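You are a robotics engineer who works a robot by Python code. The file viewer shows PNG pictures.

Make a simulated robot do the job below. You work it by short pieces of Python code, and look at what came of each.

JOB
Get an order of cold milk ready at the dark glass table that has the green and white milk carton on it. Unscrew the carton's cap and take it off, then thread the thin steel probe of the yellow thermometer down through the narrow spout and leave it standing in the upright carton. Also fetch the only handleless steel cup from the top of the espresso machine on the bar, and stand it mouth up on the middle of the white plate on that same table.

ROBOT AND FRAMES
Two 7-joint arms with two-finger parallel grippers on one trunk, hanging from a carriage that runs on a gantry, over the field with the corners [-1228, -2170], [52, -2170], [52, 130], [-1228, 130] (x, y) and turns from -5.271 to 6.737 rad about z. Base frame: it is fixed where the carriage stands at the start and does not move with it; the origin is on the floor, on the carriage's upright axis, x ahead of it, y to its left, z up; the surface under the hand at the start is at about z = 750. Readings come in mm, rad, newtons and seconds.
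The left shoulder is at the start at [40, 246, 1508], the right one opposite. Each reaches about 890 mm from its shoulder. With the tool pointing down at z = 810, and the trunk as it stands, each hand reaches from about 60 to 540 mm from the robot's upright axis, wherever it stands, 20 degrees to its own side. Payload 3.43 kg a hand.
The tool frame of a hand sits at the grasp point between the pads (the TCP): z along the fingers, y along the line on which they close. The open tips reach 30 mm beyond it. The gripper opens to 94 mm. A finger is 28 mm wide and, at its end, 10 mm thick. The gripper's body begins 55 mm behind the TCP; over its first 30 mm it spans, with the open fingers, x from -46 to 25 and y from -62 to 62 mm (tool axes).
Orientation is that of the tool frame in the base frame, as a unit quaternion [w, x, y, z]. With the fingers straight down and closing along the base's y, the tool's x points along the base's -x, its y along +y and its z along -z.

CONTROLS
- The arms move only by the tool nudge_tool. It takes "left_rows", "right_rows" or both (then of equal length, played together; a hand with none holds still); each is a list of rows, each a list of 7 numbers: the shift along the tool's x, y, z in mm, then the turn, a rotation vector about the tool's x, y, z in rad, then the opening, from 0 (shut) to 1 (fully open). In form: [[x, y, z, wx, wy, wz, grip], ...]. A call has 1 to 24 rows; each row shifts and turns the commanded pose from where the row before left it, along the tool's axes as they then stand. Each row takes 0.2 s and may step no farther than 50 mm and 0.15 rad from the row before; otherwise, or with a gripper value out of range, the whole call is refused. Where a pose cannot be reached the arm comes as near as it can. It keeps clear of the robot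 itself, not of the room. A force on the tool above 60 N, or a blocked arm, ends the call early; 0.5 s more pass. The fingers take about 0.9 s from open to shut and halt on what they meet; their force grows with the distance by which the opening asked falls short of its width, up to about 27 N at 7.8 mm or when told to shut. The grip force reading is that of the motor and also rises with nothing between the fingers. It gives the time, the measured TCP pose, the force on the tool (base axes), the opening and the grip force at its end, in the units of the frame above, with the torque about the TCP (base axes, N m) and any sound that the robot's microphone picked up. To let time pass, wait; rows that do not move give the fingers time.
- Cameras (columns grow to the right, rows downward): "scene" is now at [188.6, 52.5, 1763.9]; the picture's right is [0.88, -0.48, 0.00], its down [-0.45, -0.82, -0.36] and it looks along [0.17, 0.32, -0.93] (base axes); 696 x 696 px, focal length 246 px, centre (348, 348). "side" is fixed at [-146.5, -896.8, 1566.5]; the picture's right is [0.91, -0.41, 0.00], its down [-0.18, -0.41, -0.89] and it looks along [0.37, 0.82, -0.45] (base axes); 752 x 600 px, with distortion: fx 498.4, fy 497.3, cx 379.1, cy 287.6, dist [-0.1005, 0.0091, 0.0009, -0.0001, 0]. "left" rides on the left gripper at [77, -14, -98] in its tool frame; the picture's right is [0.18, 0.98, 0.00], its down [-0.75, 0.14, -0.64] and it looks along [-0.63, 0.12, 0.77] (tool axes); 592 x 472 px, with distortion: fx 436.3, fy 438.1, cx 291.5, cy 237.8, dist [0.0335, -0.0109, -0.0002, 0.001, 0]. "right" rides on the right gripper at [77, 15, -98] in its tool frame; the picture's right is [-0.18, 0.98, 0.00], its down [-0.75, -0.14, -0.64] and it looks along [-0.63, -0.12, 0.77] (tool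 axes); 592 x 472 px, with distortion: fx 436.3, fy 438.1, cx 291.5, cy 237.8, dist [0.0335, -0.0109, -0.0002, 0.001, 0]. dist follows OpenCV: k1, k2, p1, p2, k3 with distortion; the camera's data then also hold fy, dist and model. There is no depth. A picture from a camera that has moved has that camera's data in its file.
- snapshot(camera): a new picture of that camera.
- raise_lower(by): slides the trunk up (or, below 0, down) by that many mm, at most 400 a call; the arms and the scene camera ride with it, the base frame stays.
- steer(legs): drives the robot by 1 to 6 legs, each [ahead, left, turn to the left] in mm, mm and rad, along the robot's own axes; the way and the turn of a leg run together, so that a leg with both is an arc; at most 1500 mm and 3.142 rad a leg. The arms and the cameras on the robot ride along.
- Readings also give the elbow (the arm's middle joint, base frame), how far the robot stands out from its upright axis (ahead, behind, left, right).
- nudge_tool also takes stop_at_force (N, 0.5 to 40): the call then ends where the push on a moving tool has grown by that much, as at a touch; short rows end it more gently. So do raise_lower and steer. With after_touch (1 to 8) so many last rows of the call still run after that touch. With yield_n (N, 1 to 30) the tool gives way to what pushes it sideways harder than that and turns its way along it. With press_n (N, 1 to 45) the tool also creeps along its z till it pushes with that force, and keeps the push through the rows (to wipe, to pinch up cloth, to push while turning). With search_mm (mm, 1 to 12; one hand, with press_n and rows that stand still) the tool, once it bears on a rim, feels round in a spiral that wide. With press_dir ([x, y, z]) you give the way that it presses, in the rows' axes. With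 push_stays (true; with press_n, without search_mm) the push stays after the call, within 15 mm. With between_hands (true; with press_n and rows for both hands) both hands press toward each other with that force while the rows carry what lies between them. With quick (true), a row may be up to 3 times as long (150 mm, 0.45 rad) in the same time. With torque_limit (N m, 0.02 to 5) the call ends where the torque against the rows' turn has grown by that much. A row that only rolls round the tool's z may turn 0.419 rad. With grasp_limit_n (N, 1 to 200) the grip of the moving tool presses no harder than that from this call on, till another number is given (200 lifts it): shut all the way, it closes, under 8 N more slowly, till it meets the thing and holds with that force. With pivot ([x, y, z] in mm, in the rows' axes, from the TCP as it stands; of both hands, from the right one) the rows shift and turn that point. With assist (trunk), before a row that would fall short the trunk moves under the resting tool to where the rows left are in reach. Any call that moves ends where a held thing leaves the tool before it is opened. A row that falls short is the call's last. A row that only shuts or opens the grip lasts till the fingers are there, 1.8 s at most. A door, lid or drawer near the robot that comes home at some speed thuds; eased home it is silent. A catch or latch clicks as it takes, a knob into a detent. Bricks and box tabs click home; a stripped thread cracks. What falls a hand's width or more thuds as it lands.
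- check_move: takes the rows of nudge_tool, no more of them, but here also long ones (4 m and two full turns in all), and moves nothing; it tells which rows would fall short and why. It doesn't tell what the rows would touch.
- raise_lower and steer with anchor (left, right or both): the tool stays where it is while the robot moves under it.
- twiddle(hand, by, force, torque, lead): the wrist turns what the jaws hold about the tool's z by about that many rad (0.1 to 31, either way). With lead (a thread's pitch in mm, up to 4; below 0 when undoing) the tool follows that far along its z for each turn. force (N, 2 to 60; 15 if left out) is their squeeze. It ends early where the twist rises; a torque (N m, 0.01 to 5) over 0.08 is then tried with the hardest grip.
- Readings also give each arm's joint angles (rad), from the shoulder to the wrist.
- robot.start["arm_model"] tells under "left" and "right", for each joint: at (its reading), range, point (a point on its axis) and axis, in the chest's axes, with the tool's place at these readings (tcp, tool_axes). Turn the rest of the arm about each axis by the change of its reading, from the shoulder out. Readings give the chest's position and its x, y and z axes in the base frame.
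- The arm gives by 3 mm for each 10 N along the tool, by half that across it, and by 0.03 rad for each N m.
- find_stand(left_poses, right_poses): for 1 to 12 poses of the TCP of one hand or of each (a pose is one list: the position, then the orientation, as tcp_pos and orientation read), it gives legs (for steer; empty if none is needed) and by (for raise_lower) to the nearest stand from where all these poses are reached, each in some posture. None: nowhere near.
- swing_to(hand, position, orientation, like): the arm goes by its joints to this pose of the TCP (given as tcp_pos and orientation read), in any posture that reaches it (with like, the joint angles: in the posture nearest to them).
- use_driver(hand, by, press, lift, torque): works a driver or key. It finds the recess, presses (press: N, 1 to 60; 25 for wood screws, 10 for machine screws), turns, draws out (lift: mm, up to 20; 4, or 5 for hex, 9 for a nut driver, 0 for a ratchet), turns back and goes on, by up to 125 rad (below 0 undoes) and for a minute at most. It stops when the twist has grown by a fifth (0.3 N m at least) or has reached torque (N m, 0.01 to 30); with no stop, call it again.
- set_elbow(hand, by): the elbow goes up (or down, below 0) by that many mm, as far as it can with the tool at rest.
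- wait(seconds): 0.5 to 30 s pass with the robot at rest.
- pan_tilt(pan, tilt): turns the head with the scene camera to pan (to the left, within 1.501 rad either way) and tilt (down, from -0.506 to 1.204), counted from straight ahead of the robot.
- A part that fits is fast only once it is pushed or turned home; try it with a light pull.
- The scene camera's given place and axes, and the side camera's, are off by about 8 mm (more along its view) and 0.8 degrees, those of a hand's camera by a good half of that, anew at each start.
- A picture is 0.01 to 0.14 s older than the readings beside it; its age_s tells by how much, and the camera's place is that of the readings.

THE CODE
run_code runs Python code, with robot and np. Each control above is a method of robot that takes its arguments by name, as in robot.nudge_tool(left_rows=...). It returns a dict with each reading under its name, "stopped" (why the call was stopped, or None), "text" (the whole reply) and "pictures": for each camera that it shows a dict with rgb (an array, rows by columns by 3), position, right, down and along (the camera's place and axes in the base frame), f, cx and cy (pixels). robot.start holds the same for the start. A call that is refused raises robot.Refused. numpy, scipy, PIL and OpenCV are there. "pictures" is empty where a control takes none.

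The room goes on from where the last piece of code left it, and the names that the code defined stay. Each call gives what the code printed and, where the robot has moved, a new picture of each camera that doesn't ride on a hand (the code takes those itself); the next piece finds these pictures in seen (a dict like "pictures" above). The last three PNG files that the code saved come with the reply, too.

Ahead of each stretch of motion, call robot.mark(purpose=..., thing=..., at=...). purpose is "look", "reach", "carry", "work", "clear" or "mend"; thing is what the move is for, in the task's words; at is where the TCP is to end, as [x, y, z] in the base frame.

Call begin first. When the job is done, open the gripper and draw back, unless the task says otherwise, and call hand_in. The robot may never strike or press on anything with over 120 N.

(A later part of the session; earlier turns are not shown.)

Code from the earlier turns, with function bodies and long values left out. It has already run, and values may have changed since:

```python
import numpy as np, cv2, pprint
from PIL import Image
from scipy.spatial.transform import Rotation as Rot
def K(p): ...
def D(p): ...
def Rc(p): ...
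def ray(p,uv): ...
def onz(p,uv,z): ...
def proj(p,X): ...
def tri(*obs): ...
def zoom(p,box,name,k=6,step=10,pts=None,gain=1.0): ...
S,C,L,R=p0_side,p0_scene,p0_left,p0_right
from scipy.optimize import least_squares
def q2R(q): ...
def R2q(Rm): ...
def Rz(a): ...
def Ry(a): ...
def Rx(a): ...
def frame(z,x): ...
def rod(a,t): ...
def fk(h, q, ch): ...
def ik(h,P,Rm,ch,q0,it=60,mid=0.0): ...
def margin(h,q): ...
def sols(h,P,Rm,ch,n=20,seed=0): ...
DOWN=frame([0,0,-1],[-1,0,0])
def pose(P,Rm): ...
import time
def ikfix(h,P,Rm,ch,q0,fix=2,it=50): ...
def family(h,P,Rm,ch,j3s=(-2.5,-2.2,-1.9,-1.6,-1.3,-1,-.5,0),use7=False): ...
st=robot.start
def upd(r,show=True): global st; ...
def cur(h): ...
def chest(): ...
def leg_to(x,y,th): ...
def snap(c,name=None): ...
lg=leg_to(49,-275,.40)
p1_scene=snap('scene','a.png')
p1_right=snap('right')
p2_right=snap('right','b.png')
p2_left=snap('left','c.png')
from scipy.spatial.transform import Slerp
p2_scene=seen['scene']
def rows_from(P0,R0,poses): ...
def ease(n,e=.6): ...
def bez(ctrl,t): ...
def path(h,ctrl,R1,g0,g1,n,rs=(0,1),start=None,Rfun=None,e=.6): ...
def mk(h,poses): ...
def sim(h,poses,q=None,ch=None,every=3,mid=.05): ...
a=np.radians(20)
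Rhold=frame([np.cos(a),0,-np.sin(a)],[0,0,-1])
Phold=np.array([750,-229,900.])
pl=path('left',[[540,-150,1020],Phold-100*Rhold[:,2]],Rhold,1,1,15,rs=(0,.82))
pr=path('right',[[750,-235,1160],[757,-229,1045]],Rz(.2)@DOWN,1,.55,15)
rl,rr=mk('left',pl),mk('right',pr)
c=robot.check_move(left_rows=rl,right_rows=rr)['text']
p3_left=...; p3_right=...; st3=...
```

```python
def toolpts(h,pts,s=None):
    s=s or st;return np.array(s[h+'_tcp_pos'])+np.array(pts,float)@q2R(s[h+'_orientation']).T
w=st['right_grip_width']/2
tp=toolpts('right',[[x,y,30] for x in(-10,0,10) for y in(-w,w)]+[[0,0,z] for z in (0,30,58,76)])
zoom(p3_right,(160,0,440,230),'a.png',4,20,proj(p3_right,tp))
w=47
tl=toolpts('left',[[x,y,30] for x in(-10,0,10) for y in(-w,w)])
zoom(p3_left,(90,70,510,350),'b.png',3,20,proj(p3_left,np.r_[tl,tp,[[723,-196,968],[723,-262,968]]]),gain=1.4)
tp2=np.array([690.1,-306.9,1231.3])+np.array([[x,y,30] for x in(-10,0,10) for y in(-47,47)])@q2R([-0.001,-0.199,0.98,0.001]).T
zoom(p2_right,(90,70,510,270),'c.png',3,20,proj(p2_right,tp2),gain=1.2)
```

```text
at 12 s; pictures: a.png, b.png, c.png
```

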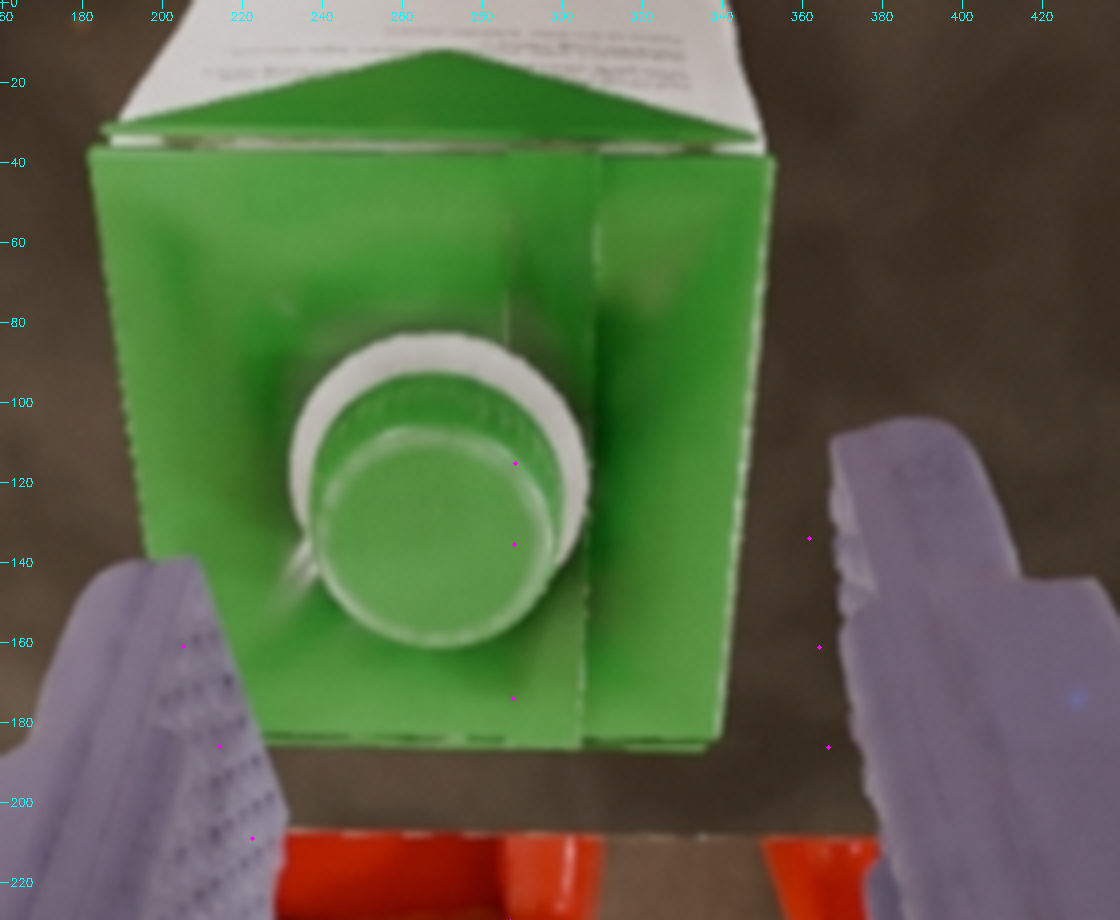

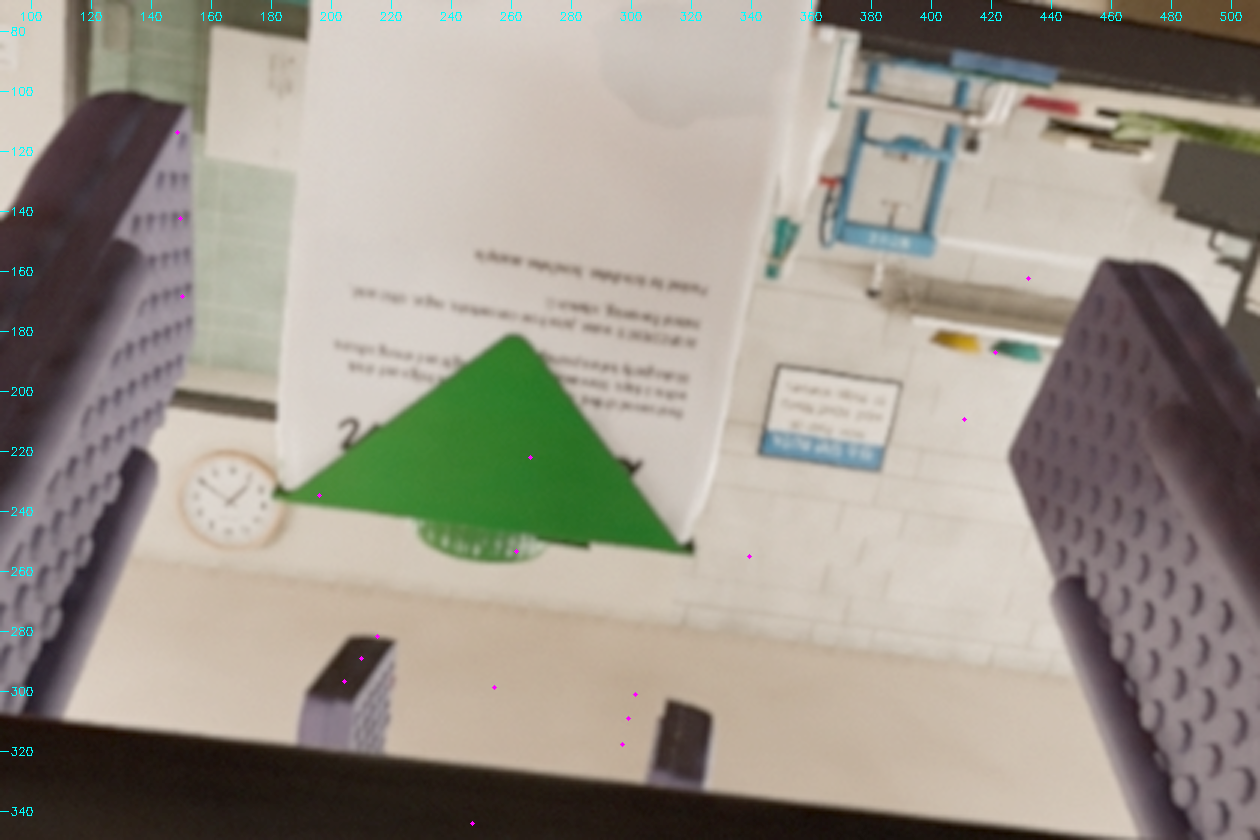

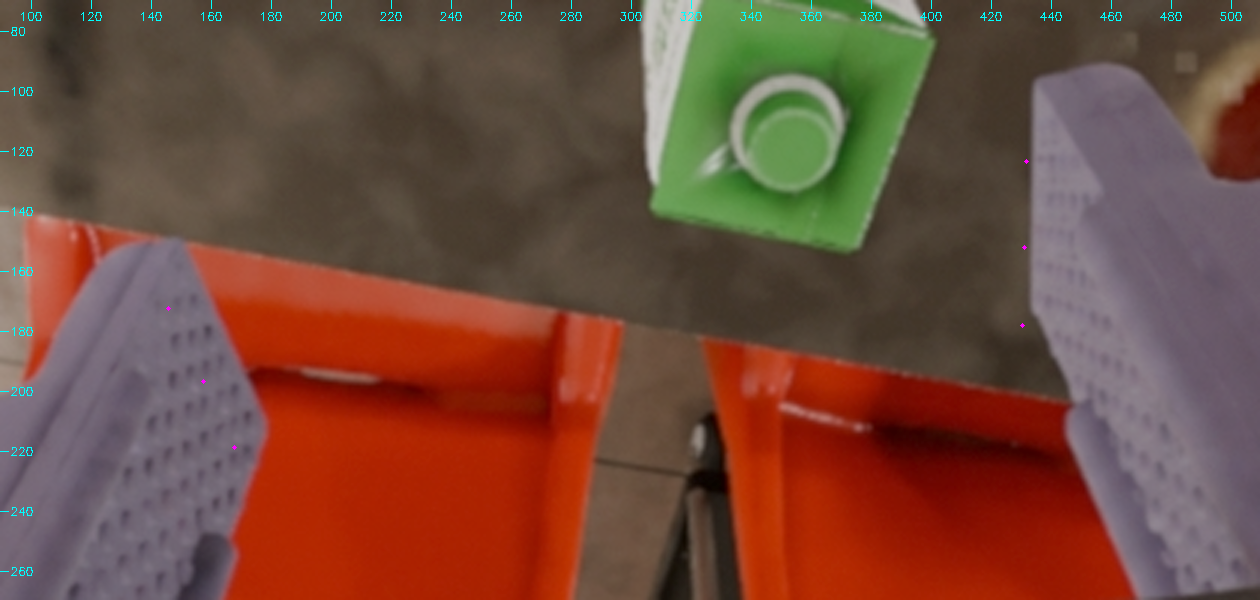

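```python
PIC={}  # name -> (cam, pic)
def addpic(n,cam,p): PIC[n]=(cam,p)
for n,c_,p in [('S','side',S),('C0','scene',C),('C1','scene',p1_scene),('C2','scene',p2_scene),('R0','right',p0_right),('R1','right',p1_right),('R2','right',p2_right),('R3','right',p3_right),('L0','left',p0_left),('L2','left',p2_left),('L3','left',p3_left)]: addpic(n,c_,p)
OBS={
 'cap':{'S':(612.5,324),'C0':(561,434.7),'R0':(347,91.5),'R2':(353.6,119.3),'R3':(268.3,134.2),'C2':(346.8,339)},
 't-+':{'S':(590.7,327),'C0':(541,430.5),'R0':(366.5,60.5),'R2':(401.8,82.5),'R3':(353.3,38.7),'L3':(321,253.5),'C2':(335.7,352)},
 't--':{'S':(611,340.5),'C0':(556.7,451.5),'R0':(321.3,69.8),'R2':(324,66),'R3':(181.5,36),'L3':(180.5,235),'C2':(359.3,350.6)},
 't+-':{'S':(631.5,333),'C0':(573.3,439.5),'R0':(327.5,113.7),'R2':(305.7,140.3),'C2':(357.2,333.5)},
 't++':{'C0':(557,419.7),'R0':(370.5,105.3),'R2':(375.7,153.7),'R3':(339.5,184.5),'C2':(335,334.7)},
 'b-+':{'S':(574.5,400),'C0':(499.8,433.7),'R0':(352,20),'R2':(368.5,14.5),'C2':(337.5,392.6)},
 'b--':{'S':(593,414.5),'C0':(511,449.5),'R0':(316,27.5),'R2':(315,3),'C2':(356.4,391.8)},
 'flap':{'S':(598,344.3),'C0':(540.7,441),'R0':(342,57),'R2':(359,59.3),'R3':(271,11),'L3':(261,180),'C2':(347.5,358.6)},
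 'tip':{'S':(581.5,454.5),'C0':(502.5,495.7)},
 'root':{'S':(548.5,469),'C0':(480.5,511.3)},
 'disp':{'S':(534,472),'C0':(474,518.3)},
}
KNOWN=[] # (pic, world point, uv, sigma px)
def fing(pic,h,s,uvs,sig=1.5):
    w=s[h+'_grip_width']/2
    for (x,y),uv in zip([(14,-w),(-14,-w),(14,w),(-14,w)],uvs):
        if uv is not None: KNOWN.append((pic,toolpts(h,[[x,y,30]],s)[0],uv,sig))
fing('R0','right',robot.start,[(149.5,148.5),(179,212),(434.3,96),(433.7,171.5)])
fing('R3','right',st3,[(208.5,138.5),(232,204),(367,108.5),(372.5,183)])
fing('L3','left',st3,[(153.3,104.5),(154.3,179),(457.5,155.7),(425.7,222)])
fing('L0','left',robot.start,[(153.3,104.5),(154.3,179),(457.5,155.7),(425.7,222)])
fing('L3','right',st3,[(209.5,303),(221.5,283),(308,325),(312,303)],2.5)
CAMS=['side','scene','left','right'];COR={c:np.zeros(6) for c in CAMS}
def corr(p,d):
    Rm=Rc(p);U,_,Vt=np.linalg.svd(Rm);Rm=U@Vt
    q=dict(p);q['position']=np.array(p['position'])+Rm.T@d[:3];Rn=Rot.from_rotvec(d[3:]).as_matrix()@Rm
    q['right'],q['down'],q['along']=Rn;return q
def cp(cam,p): return corr(p,COR[cam])
def BA(show=True):
    global COR,PTS,PC
    names=[n for n in OBS if len(OBS[n])>1];pn=list(PIC)
    X0=np.array([tri(*[(PIC[k][1],uv) for k,uv in OBS[n].items()])[0] for n in names])
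    def unpack(x): return x[:24].reshape(4,6),x[24:24+6*len(pn)].reshape(-1,6),x[24+6*len(pn):].reshape(-1,3)
    def res(x,ret=False):
        c,e,X=unpack(x);pc={k:corr(PIC[k][1],c[CAMS.index(PIC[k][0])]+e[i]) for i,k in enumerate(pn)};out=[]
        if ret: return pc
        for n,Xi in zip(names,X):
            for k,uv in OBS[n].items(): out+=list((proj(pc[k],Xi)[0]-uv)/.6)
        for k,Xi,uv,sg in KNOWN: out+=list((proj(pc[k],Xi)[0]-uv)/sg)
        out+=list((c/np.array([[6,6,10,.01,.01,.01]]*2+[[3.5,3.5,6,.006,.006,.006]]*2)).ravel())
        out+=list((e/np.array([.6,.6,.6,.0015,.0015,.0015])).ravel());return np.array(out)
    s=least_squares(res,np.r_[np.zeros(24+6*len(pn)),X0.ravel()],loss='soft_l1',f_scale=2,x_scale='jac',max_nfev=25)
    c,e,X=unpack(s.x);COR={k:c[i] for i,k in enumerate(CAMS)};PTS=dict(zip(names,X));PC=res(s.x,True)
    if show:
        print('rms',np.sqrt(np.mean(s.fun**2)))
        for k in COR: print(k,COR[k][:3].round(1),np.degrees(COR[k][3:]).round(2))
        for n in names: print(n,PTS[n].round(1),{k:round(float(np.linalg.norm(proj(PC[k],PTS[n])[0]-uv)),1) for k,uv in OBS[n].items()})
        print([(k,(proj(PC[k],Xi)[0]-uv).round(1).tolist()) for k,Xi,uv,sg in KNOWN])
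t=time.time();BA();print(time.time()-t)
zoom(p2_scene,(370,375,460,510),'a.png',7)
```

```text
rms 0.6363548168452
side [  1.6  -0.2 -11.2] [-0.23 -0.62 -0.5 ]
scene [1.  3.3 0.5] [ 0.14 -0.46  0.04]
left [-2.4 -1.8  6.5] [ 0.31  0.4  -0.08]
right [-0.3  5.  -2.1] [0.01 0.59 0.02]
cap [ 762.  -240.1  985.6] {'S': 0.7, 'C0': 0.5, 'R0': 0.4, 'R2': 0.2, 'R3': 0.4, 'C2': 0.1}
t-+ [ 729.8 -207.8  970. ] {'S': 0.1, 'C0': 0.4, 'R0': 0.6, 'R2': 1.0, 'R3': 0.2, 'L3': 1.0, 'C2': 0.4}
t-- [ 729.8 -273.   970.4] {'S': 1.1, 'C0': 0.6, 'R0': 0.4, 'R2': 1.0, 'R3': 0.4, 'L3': 1.1, 'C2': 0.4}
t+- [ 796.8 -273.4  971. ] {'S': 0.3, 'C0': 0.1, 'R0': 0.6, 'R2': 0.2, 'C2': 0.1}
t++ [ 796.2 -207.   969.4] {'C0': 0.6, 'R0': 0.9, 'R2': 1.2, 'R3': 1.0, 'C2': 0.2}
b-+ [ 729.6 -207.2  750.5] {'S': 0.5, 'C0': 0.6, 'R0': 0.1, 'R2': 0.3, 'C2': 0.1}
b-- [ 730.4 -273.2  750.1] {'S': 0.2, 'C0': 0.3, 'R0': 0.5, 'R2': 0.4, 'C2': 0.3}
flap [ 727.8 -240.6  939.6] {'S': 0.3, 'C0': 0.5, 'R0': 0.3, 'R2': 0.7, 'R3': 0.4, 'L3': 0.2, 'C2': 0.1}
tip [ 591.6 -370.4  763.3] {'S': 0.0, 'C0': 0.0}
root [ 494.6 -370.2  764.1] {'S': 0.5, 'C0': 0.8}
disp [ 455.  -369.7  774.5] {'S': 0.2, 'C0': 0.3}
[('R0', [-0.1, -1.1]), ('R0', [0.0, 1.2]), ('R0', [0.4, -0.3]), ('R0', [-0.4, 1.4]), ('R3', [0.6, -1.7]), ('R3', [0.6, 0.6]), ('R3', [-0.9, -0.2]), ('R3', [-0.0, -0.7]), ('L3', [0.6, -2.5]), ('L3', [1.8, 2.8]), ('L3', [-1.0, -2.0]), ('L3', [-2.4, 0.3]), ('L0', [0.3, -1.5]), ('L0', [1.5, 4.1]), ('L0', [0.1, -0.8]), ('L0', [-1.4, 1.7]), ('L3', [-1.3, 1.6]), ('L3', [2.3, -0.7]), ('L3', [-3.2, 1.7]), ('L3', [-1.4, -1.3])]
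4.627406597137451
at 12 s; pictures: a.png
```

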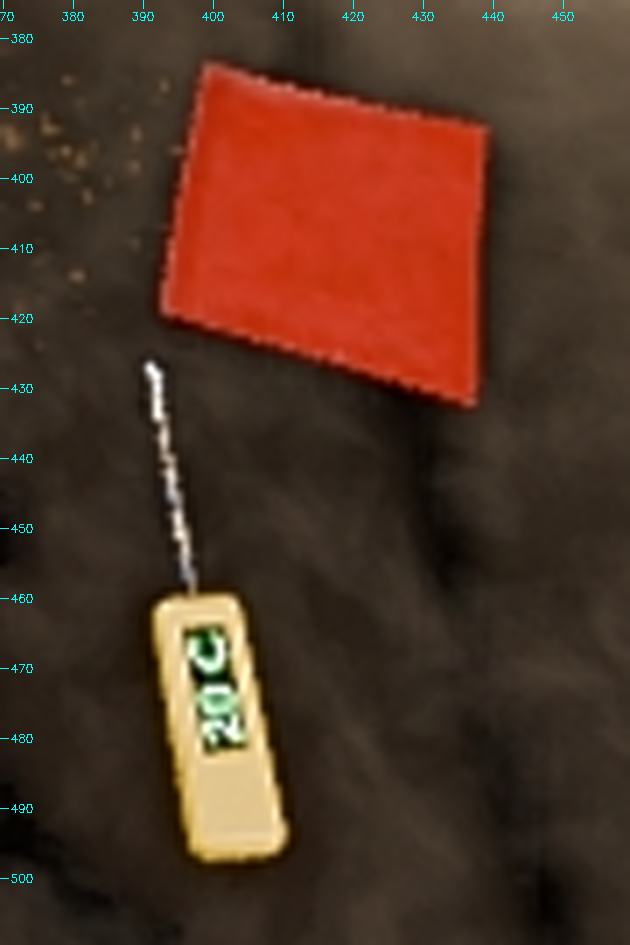

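```python
OBS['tip']['C2']=(391.2,426);OBS['root']['C2']=(397,460.5);OBS['disp']['C2']=(400.5,472.5)
Phold=np.array([756,-240.3,900.]);CAP=np.array([762.4,-240.2,985.6])
pl=path('left',[Phold-70*Rhold[:,2],Phold-40*Rhold[:,2],Phold],Rhold,1,1,7)
pr=path('right',[[762.4,-240.2,1035],[762.4,-240.2,1005.5]],DOWN,.55,.45,7)
rl,rr=mk('left',pl),mk('right',pr)
c=robot.check_move(left_rows=rl+[[0,0,0,0,0,0,1]],right_rows=rr+[[0,0,-30,0,0,0,.45]])['text'];print(c)
if c.startswith('every'):
    robot.mark(purpose='reach',thing='milk carton and its cap',at=[762.4,-240.2,1005.5])
    r=upd(robot.nudge_tool(left_rows=rl,right_rows=rr),False)
    print(st['left_tcp_pos'],st['right_tcp_pos'],st['left_wrist_force'],st['right_wrist_force'],st['stopped'])
    p4a_right=snap('right');st4a=st
    if not st['stopped'] and np.linalg.norm(st['left_wrist_force'])<4:
        robot.mark(purpose='work',thing='hold the milk carton',at=Phold.tolist())
        upd(robot.nudge_tool(left_rows=[[0,0,0,0,0,0,0]],grasp_limit_n=18))
    p4_right=snap('right','b.png');p4_left=snap('left','c.png');st4=st
```

```text
left 7 max step 18.7 0.001
right 7 max step 8.2 0.038
every row is in reach
[756.1, -240.6, 899.4] [761.7, -239.9, 1006.0] [0.6, 0.6, -0.8] [0.2, 0.4, -0.3] None
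clock: 14.9
left_tcp_pos: [756.0, -241.0, 899.2]
left_orientation: [0.572, 0.0, 0.82, 0.001]
left_wrist_force: [0.2, -1.0, 0.6]
left_mean force: [-0.21, 0.21, 0.0]
left_torque: [-0.05, 0.0, -0.02]
left_grip_width: 71.5
left_grip_force: 16.1
left_joint angles: [1.283, -0.346, -2.019, 0.747, -0.082, -0.681, 1.96]
left_elbow: [315.9, -42.8, 1123.9]
right_tcp_pos: [761.7, -240.0, 1006.1]
right_orientation: [0.0, 0.002, 1.0, 0.001]
right_wrist_force: [0.1, -0.4, -0.5]
right_mean force: [-0.1, 0.18, 0.01]
right_torque: [0.03, 0.03, -0.02]
right_grip_width: 43.9
right_grip_force: 0.1
right_joint angles: [1.869, 0.173, -2.375, 0.754, -1.243, 0.74, 2.56]
right_elbow: [496.7, -386.1, 1297.6]
left joints allow a turn about the tool's z of: [5.236, -2.094]
trunk travel left (down, up): [-373.0, 408.0]
robot x, y, heading: [46.1, -269.6, 0.398]
stands out: [722.0, 94.0, 319.0, 365.0]
chest position: [49.4, -269.9, 1221.4]
chest axes: [[0.9213, 0.3889, 0.0], [-0.3889, 0.9213, 0.0], [0.0, 0.0, 1.0]]
head pan, tilt: [-0.452, 0.848]
at 15 s; pictures: scene, side, b.png, c.png
```

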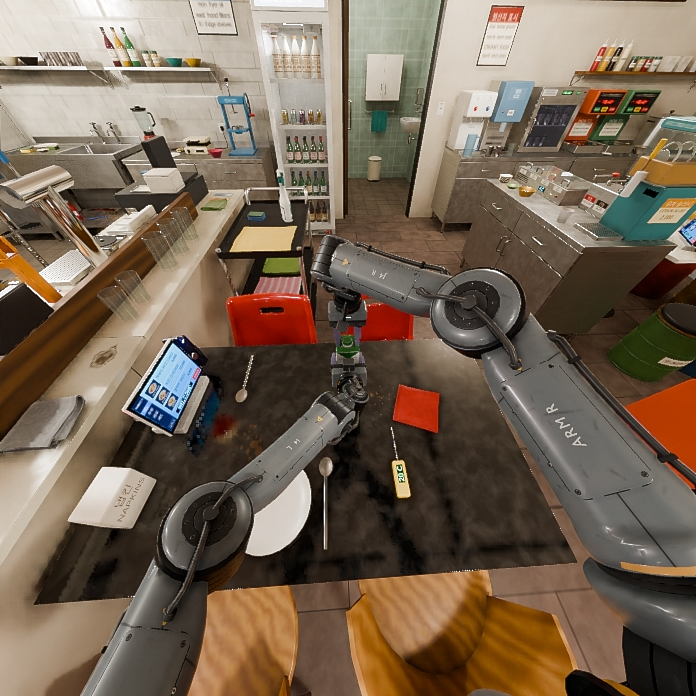

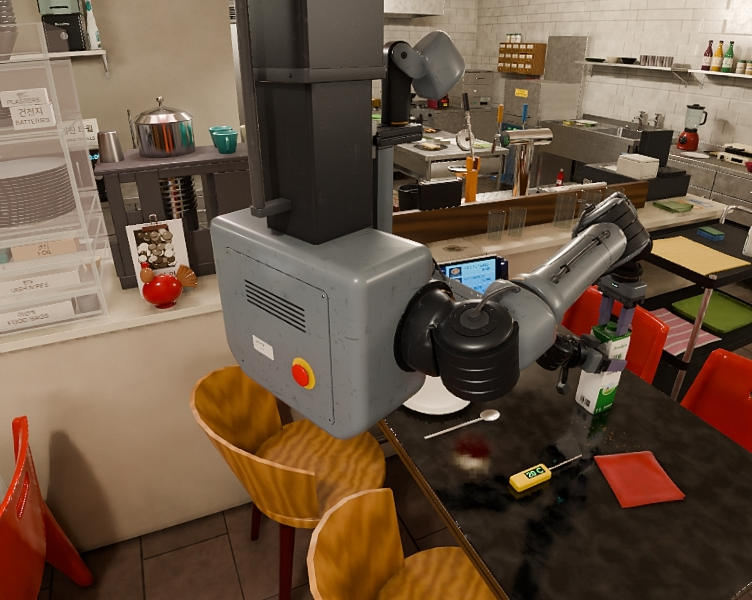

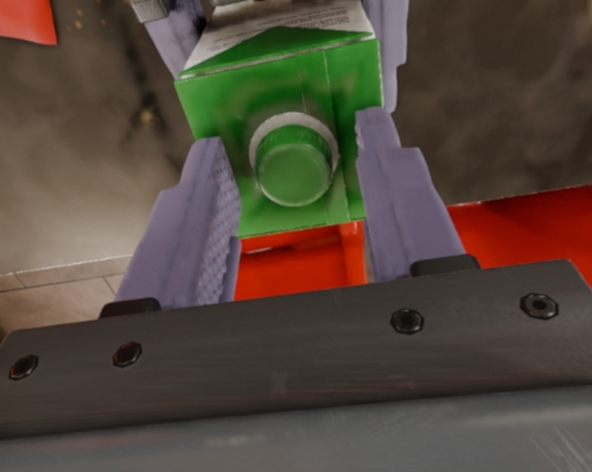

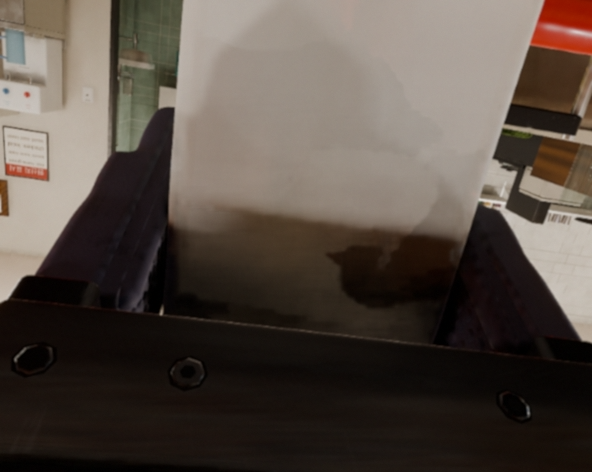

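```python
q=cp('right',p4_right);P,Rm=cur('right')
def circ(c,r,n=24,Rm=np.eye(3)): return np.array(c)+np.array([[r*np.cos(t),r*np.sin(t),0] for t in np.linspace(0,2*np.pi,n,endpoint=False)])@Rm.T
pts=np.r_[circ([P[0],P[1],985.6],12.3),circ([P[0],P[1],972],16.3),[[P[0],P[1],985.6]],[PTS[k] for k in ['t-+','t--','t++']]]
zoom(p4_right,(165,25,405,255),'a.png',4,20,proj(q,pts),gain=1.3)
zoom(seen['side'],(575,290,655,370),'b.png',10,gain=1.3)
```

```text
at 15 s; pictures: a.png, b.png
```

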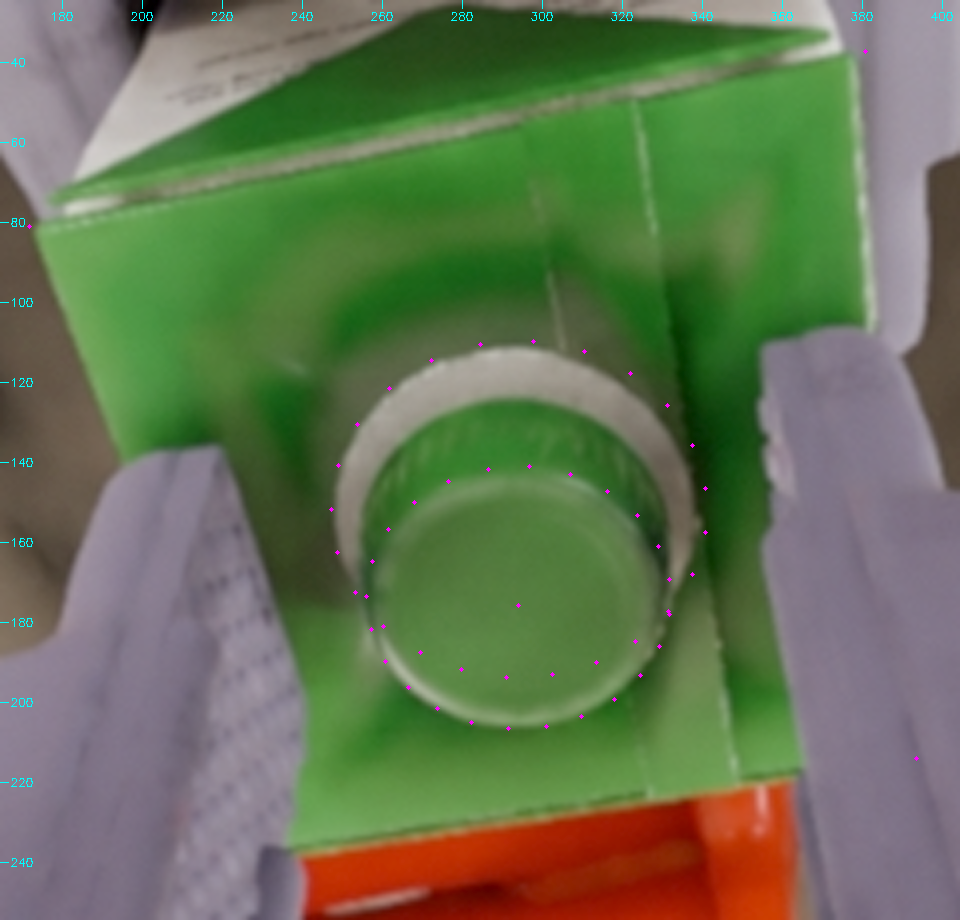

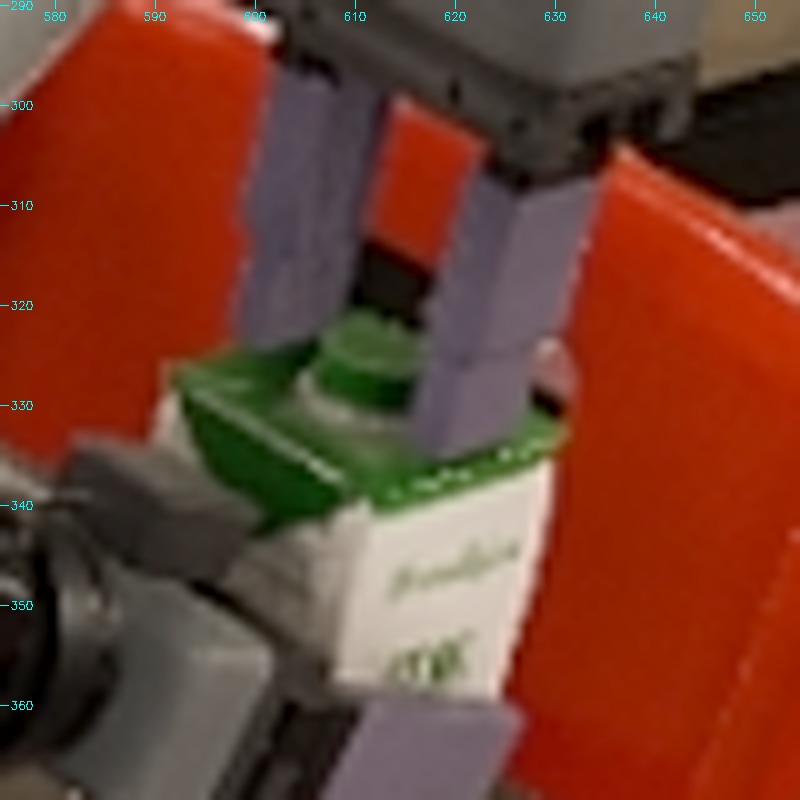

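```python
robot.mark(purpose='work',thing="unscrew the carton's cap",at=[762,-240,1009])
upd(robot.nudge_tool(right_rows=[[0,0,1.0,0,0,0,.33],[0,0,0,0,0,0,0]]),False)
print(st['right_tcp_pos'],st['right_wrist_force'],st['right_grip_width'],st['right_grip_force'],st['left_wrist_force'])
p5_right=snap('right','a.png');st5=st
if 18<st['right_grip_width']<27:
    upd(robot.twiddle(hand='right',by=-12,force=25,torque=.6,lead=-3))
p6_right=snap('right','b.png');st6=st
```

```text
[763.0, -240.1, 1003.8] [-0.3, -1.0, 0.8] 26.1 26.8 [0.1, 0.6, 0.9]
clock: 23.4
left_tcp_pos: [756.1, -240.9, 899.2]
left_orientation: [0.572, 0.0, 0.82, 0.001]
left_wrist_force: [0.1, -0.6, 0.2]
left_torque: [-0.03, 0.0, -0.02]
left_grip_width: 71.5
left_grip_force: 16.0
left_joint angles: [1.283, -0.346, -2.019, 0.747, -0.084, -0.681, 1.96]
left_elbow: [315.9, -42.8, 1123.9]
right_tcp_pos: [761.6, -239.4, 1011.4]
right_orientation: [0.001, 0.425, 0.905, 0.003]
right_wrist_force: [0.7, -0.4, -0.2]
right_torque: [0.03, 0.01, 0.01]
right_grip_width: 26.1
right_grip_force: 27.3
right_joint angles: [1.972, 0.162, -2.58, 0.909, -0.99, 0.866, -2.627]
right_elbow: [492.9, -391.3, 1330.3]
trunk travel left (down, up): [-374.0, 407.0]
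robot x, y, heading: [46.1, -269.7, 0.398]
stands out: [723.0, 94.0, 320.0, 362.0]
chest position: [49.4, -269.8, 1221.4]
chest axes: [[0.9213, 0.3889, 0.0], [-0.3889, 0.9213, 0.0], [0.0, 0.0, 1.0]]
head pan, tilt: [-0.452, 0.848]
fingers rolled: -5.411
strokes: 2
stopped: it has come off its thread and is still held
at 23 s; pictures: scene, side, a.png, b.png
```

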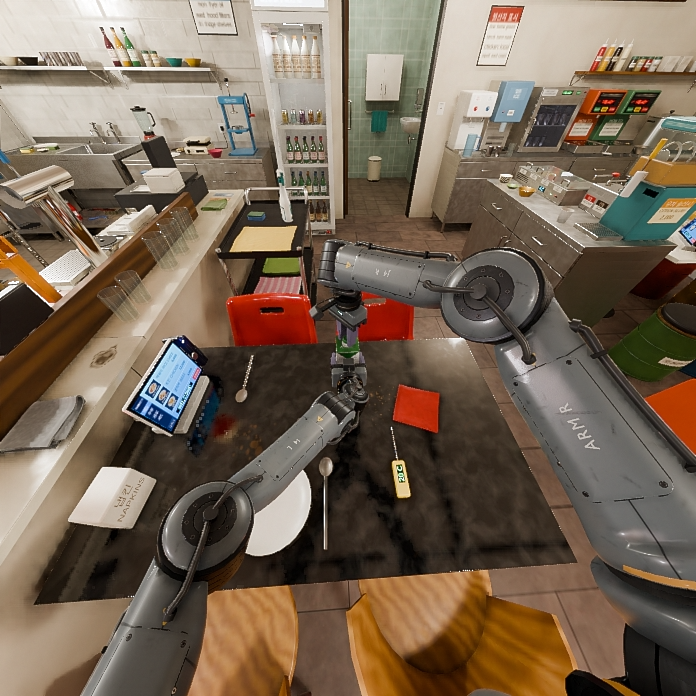

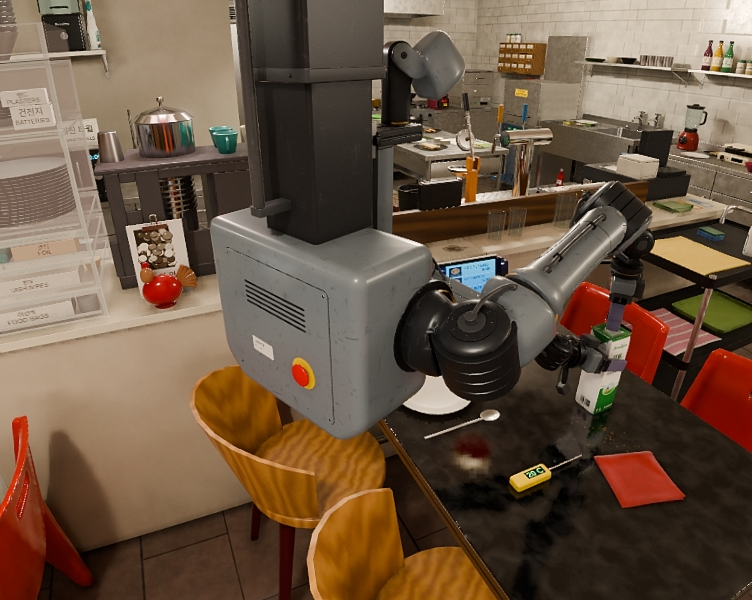

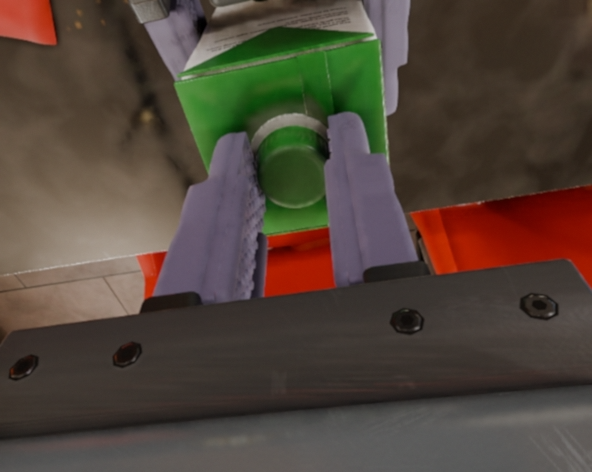

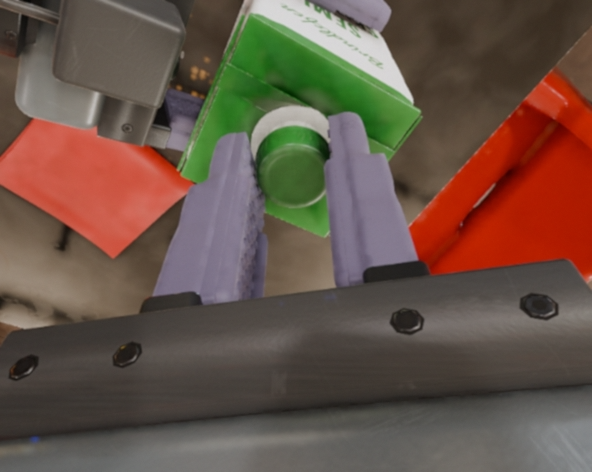

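```python
def brief():
    for h in('left','right'): print(h,st[h+'_tcp_pos'],st[h+'_orientation'],'F',st[h+'_wrist_force'],st.get(h+'_mean force',''),'T',st[h+'_torque'],'w',st[h+'_grip_width'],'gf',st[h+'_grip_force'],'q',st[h+'_joint angles'])
    print('stopped',st['stopped'],'clock',st['clock'],'chest',np.round(chest(),3),[l for l in st['text'].split('\n') if not l.startswith(('left','right','clock','trunk','robot x','stands','chest','head'))])
rr=[[0,0,-d,0,0,0,0] for d in (4,7,10,10,7)]
c=robot.check_move(right_rows=rr)['text'];print(c)
if c.startswith('every'):
    robot.mark(purpose='carry',thing="the carton's cap",at=[505,-470,783])
    upd(robot.nudge_tool(right_rows=rr),False);brief()
    p7_right=snap('right');st7=st
    zoom(p7_right,(165,15,405,245),'a.png',4,20,gain=1.2)
```

```text
every row is in reach
left [756.1, -240.9, 899.2] [0.572, 0.0, 0.82, 0.001] F [0.6, 0.6, -0.4]  T [-0.03, 0.02, 0.04] w 71.5 gf 15.7 q [1.283, -0.346, -2.019, 0.747, -0.084, -0.682, 1.96]
right [762.5, -239.9, 1050.2] [0.0, 0.425, 0.905, 0.003] F [0.4, -0.4, 0.2]  T [0.03, -0.01, 0.0] w 26.1 gf 27.4 q [2.014, 0.141, -2.58, 0.866, -1.077, 0.923, -2.7]
stopped None clock 24.8 chest [  49.5   -269.8   1221.4      0.399] []
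at 25 s; pictures: scene, side, a.png
```

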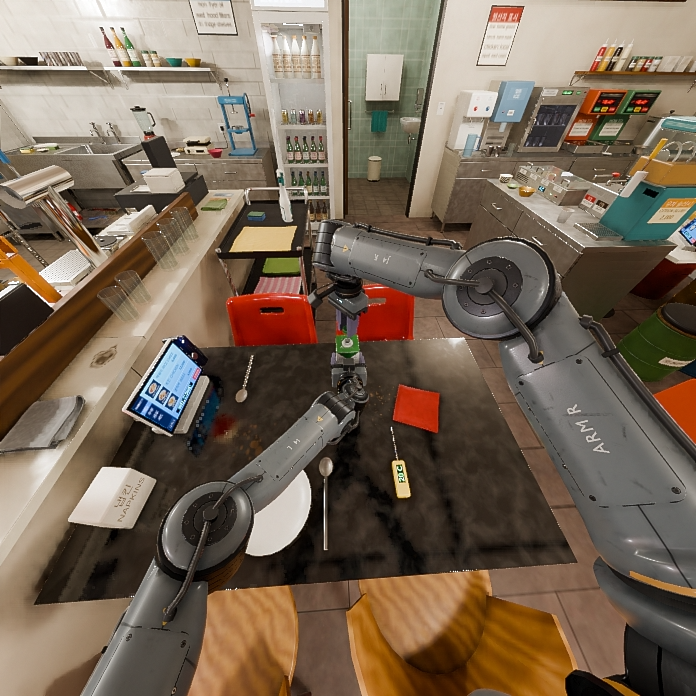

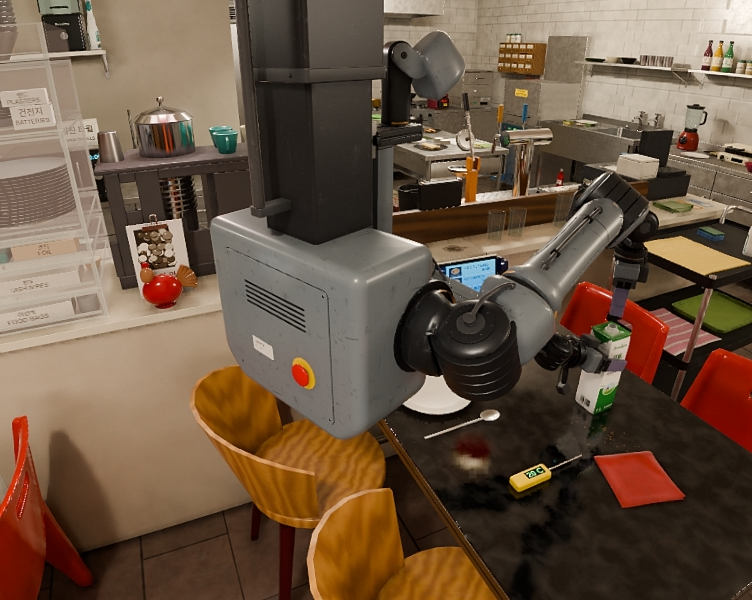

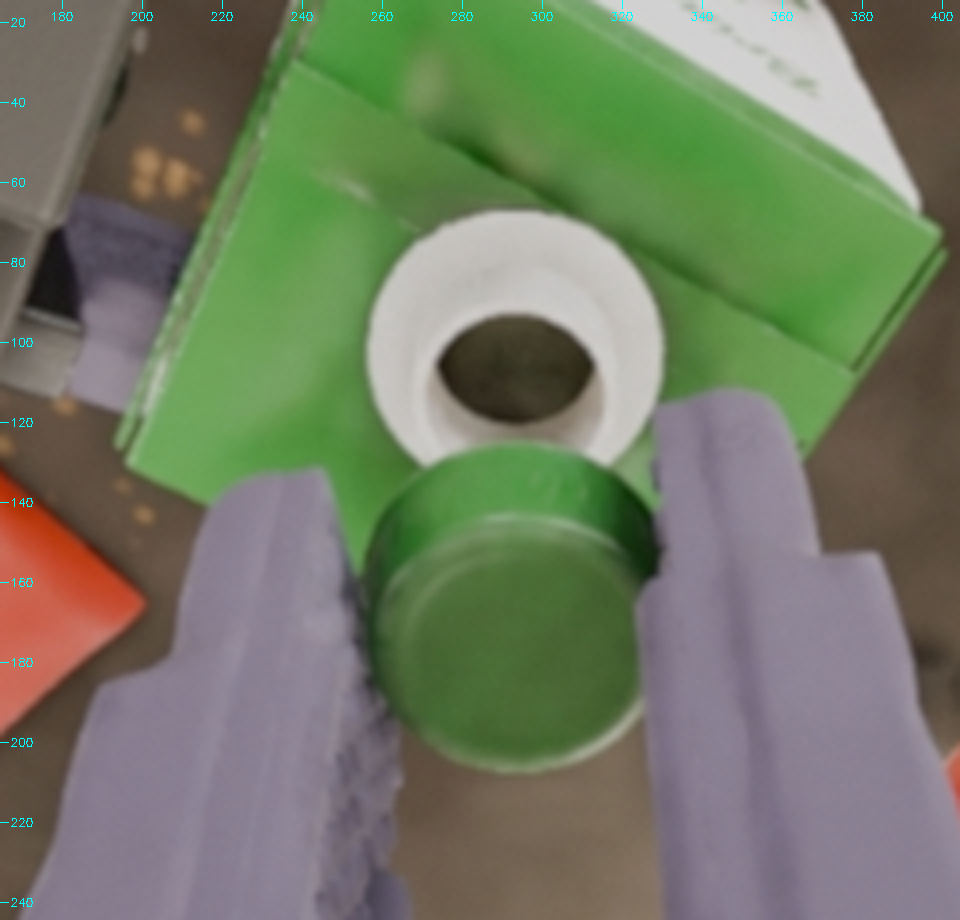

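```python
FAR=frame([0,0,-1],[1,0,0])
Pl,Rl=cur('left')
Rview=frame([.586,-.586,-.559],[0,0,-1]);Pview=np.array([632,-108,1084.])
pl=[(Pl,Rl,1)]*4+path('left',[Pl-110*Rl[:,2],[610,-215,1010],Pview],Rview,1,1,18,rs=(.3,1))
pr=path('right',[[660,-420,1060],[505,-470,950],[505,-470,792]],FAR,0,0,22,rs=(0,.95),e=.5)
rl,rr=mk('left',pl),mk('right',pr)
sim('left',pl);sim('right',pr)
c=robot.check_move(left_rows=rl,right_rows=rr)['text'];print(c)
```

```text
left 22 max step 19.3 0.084
right 22 max step 27.0 0.135
0 [ 756. -241.  899.] [ 1.26 -0.34 -1.97  0.74 -0.05 -0.68  1.88] err 0.0 0.0 elb [ 313.  -43. 1114.] w [ 578. -241.  965.]
3 [ 756. -241.  899.] [ 1.2  -0.32 -1.86  0.74  0.01 -0.69  1.71] err 0.0 0.0 elb [ 308.  -40. 1099.] w [ 578. -241.  965.]
6 [ 724. -240.  913.] [ 1.19 -0.19 -1.79  1.02  0.06 -0.83  1.6 ] err 0.0 0.0 elb [ 304.    5. 1093.] w [ 546. -240.  979.]
9 [ 682. -233.  940.] [ 1.19 -0.05 -1.74  1.31  0.09 -0.99  1.51] err 0.0 0.0 elb [ 296.   50. 1092.] w [ 504. -233. 1006.]
12 [ 647. -215.  978.] [ 1.18  0.16 -1.55  1.58 -0.16 -0.86  1.44] err 0.0 0.0 elb [ 271.  117. 1094.] w [ 478. -178. 1056.]
15 [ 629. -182. 1021.] [ 1.21  0.31 -1.36  1.69 -0.53 -0.6   1.47] err 0.0 0.0 elb [ 251.  162. 1112.] w [ 478. -109. 1111.]
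18 [ 627. -141. 1059.] [ 1.3   0.39 -1.26  1.64 -0.74 -0.28  1.45] err 0.0 0.0 elb [ 242.  189. 1145.] w [ 499.  -43. 1160.]
21 [ 632. -108. 1084.] [ 1.38  0.42 -1.24  1.53 -0.85 -0.04  1.38] err 0.0 0.0 elb [ 241.  198. 1170.] w [ 521.    3. 1190.]
0 [ 754. -254. 1051.] [ 2.04  0.21 -2.51  0.96 -1.11  0.84 -2.65] err 0.0 0.0 elb [ 488. -409. 1351.] w [ 754. -255. 1241.]
3 [ 719. -306. 1048.] [ 2.11  0.47 -2.33  1.27 -1.23  0.6  -2.39] err 0.0 0.0 elb [ 491. -494. 1362.] w [ 718. -307. 1238.]
6 [ 669. -362. 1032.] [ 2.13  0.73 -2.22  1.59 -1.31  0.4  -2.  ] err 0.0 0.0 elb [ 481. -581. 1349.] w [ 668. -363. 1222.]
9 [ 613. -410.  999.] [ 2.11  0.97 -2.17  1.87 -1.35  0.24 -1.54] err 0.0 0.0 elb [ 461. -650. 1316.] w [ 613. -410. 1189.]
12 [ 563. -443.  950.] [ 2.01  1.15 -2.13  2.06 -1.35  0.08 -1.1 ] err 0.0 0.0 elb [ 441. -695. 1276.] w [ 562. -443. 1140.]
15 [ 527. -461.  892.] [ 1.82  1.24 -2.09  2.14 -1.29 -0.08 -0.73] err 0.0 0.0 elb [ 428. -716. 1240.] w [ 526. -461. 1082.]
18 [ 509. -469.  835.] [ 1.6   1.25 -2.04  2.12 -1.19 -0.21 -0.46] err 0.0 0.0 elb [ 426. -718. 1212.] w [ 509. -469. 1025.]
21 [ 505. -470.  792.] [ 1.42  1.23 -1.97  2.05 -1.1  -0.28 -0.41] err 0.0 0.0 elb [ 429. -713. 1188.] w [ 505. -470.  982.]
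every row is in reach
at 25 s; pictures: scene, side
```

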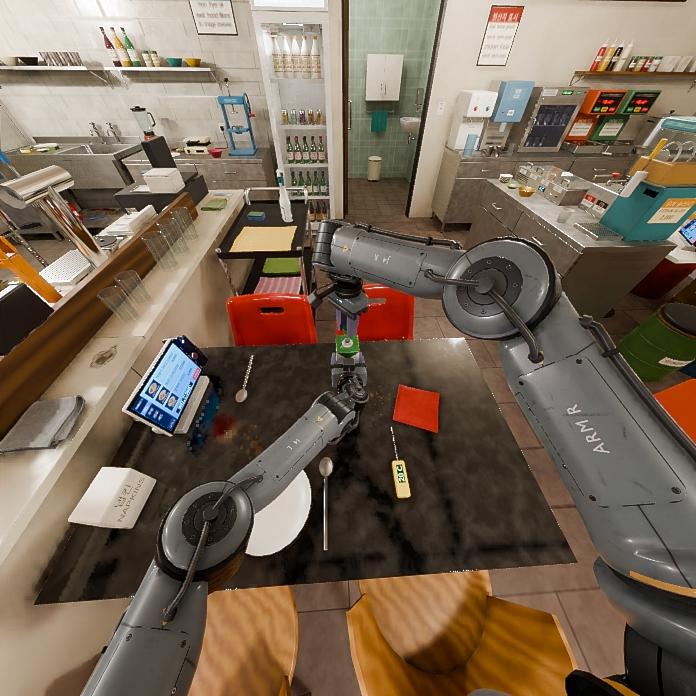

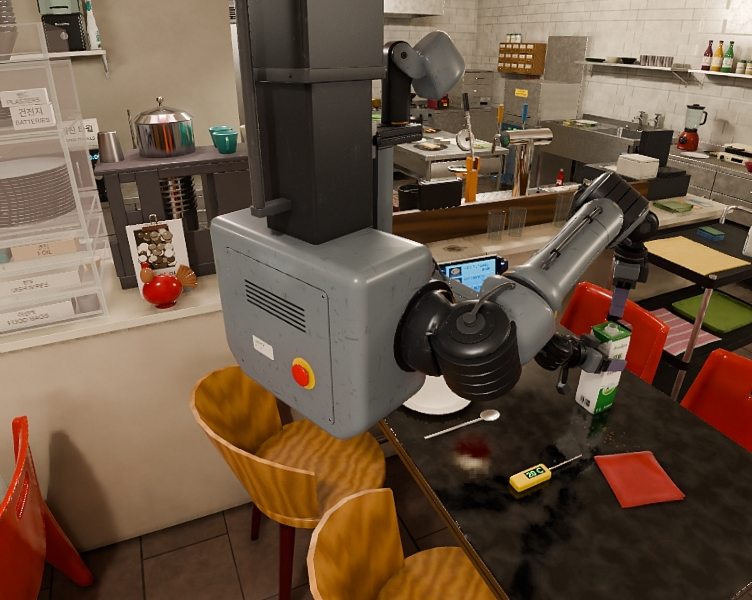

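```python
robot.mark(purpose='carry',thing="the carton's cap",at=[505,-470,782])
upd(robot.nudge_tool(left_rows=rl,right_rows=rr),False);brief()
p8_right=snap('right','a.png');p8_left=snap('left','b.png');st8=st
```

```text
left [630.1, -107.0, 1085.6] [0.434, 0.339, 0.815, -0.181] F [0.1, 0.3, 0.0]  T [0.01, -0.03, 0.03] w 93.7 gf 0.0 q [1.806, 0.435, -1.885, 1.597, -0.356, 0.145, 1.726]
right [504.4, -470.7, 791.7] [0.001, 1.0, -0.001, -0.001] F [0.5, 0.0, -0.5]  T [-0.01, -0.03, 0.0] w 26.1 gf 26.9 q [1.569, 1.197, -2.154, 2.053, -1.045, -0.258, -0.384]
stopped None clock 29.6 chest [  49.4   -269.9   1221.3      0.399] []
at 30 s; pictures: scene, side, a.png, b.png
```

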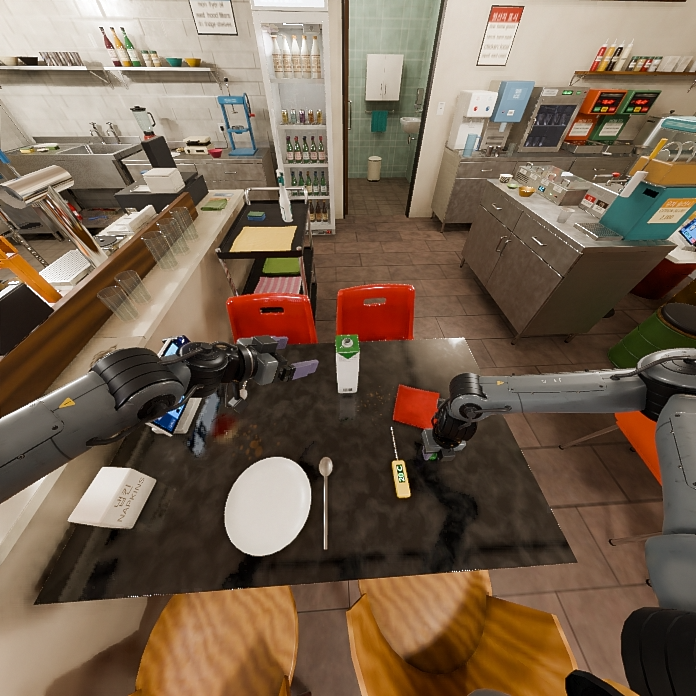

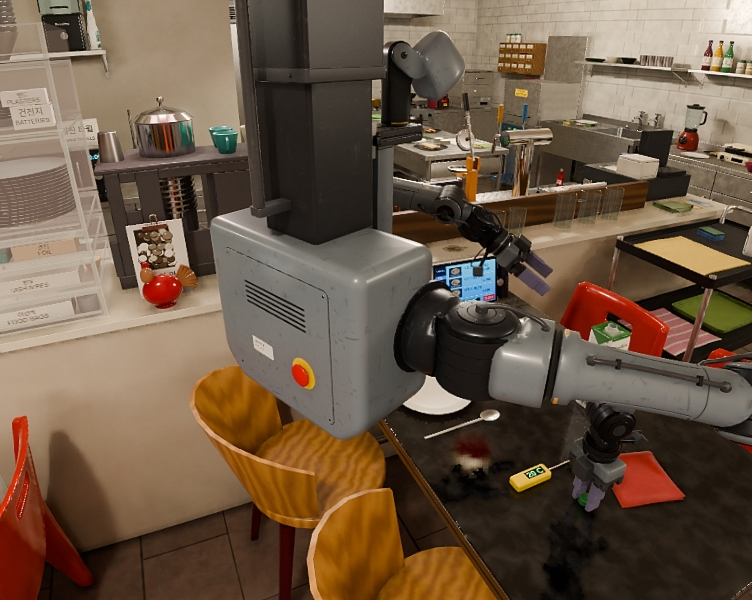

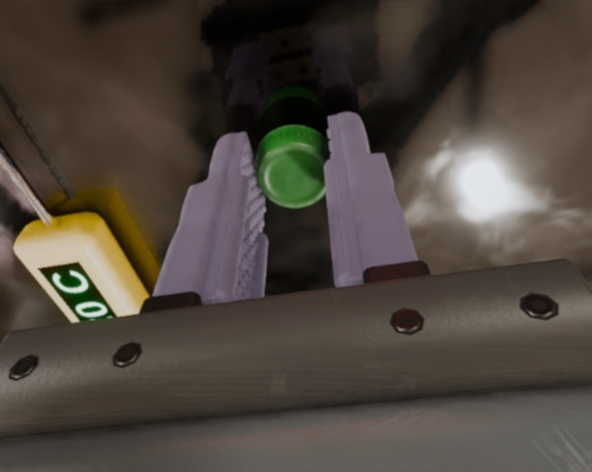

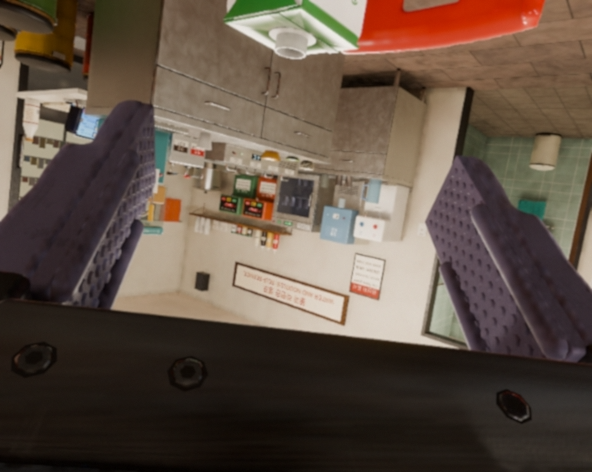

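```python
upd(robot.nudge_tool(right_rows=[[0,0,d,0,0,0,0] for d in (4,3,1.5,1,1,1,1)],stop_at_force=2.5),False);brief()
p9_right=snap('right');st9=st
zoom(p9_right,(0,110,200,340),'a.png',4,20,gain=1.2)
zoom(p8_left,(210,0,380,80),'b.png',6,10)
```

```text
left [630.0, -107.2, 1085.3] [0.434, 0.338, 0.815, -0.181] F [-0.8, 0.3, 0.4]  T [0.02, -0.01, -0.02] w 93.7 gf 0.2 q [1.805, 0.435, -1.885, 1.599, -0.356, 0.143, 1.728]
right [504.0, -471.3, 780.0] [0.001, 1.0, -0.001, -0.001] F [-0.2, -1.1, -0.9]  T [-0.03, 0.0, 0.02] w 26.1 gf 27.2 q [1.541, 1.182, -2.159, 2.026, -1.014, -0.267, -0.398]
stopped None clock 31.2 chest [  49.4   -269.8   1221.3      0.399] []
at 31 s; pictures: scene, side, a.png, b.png
```

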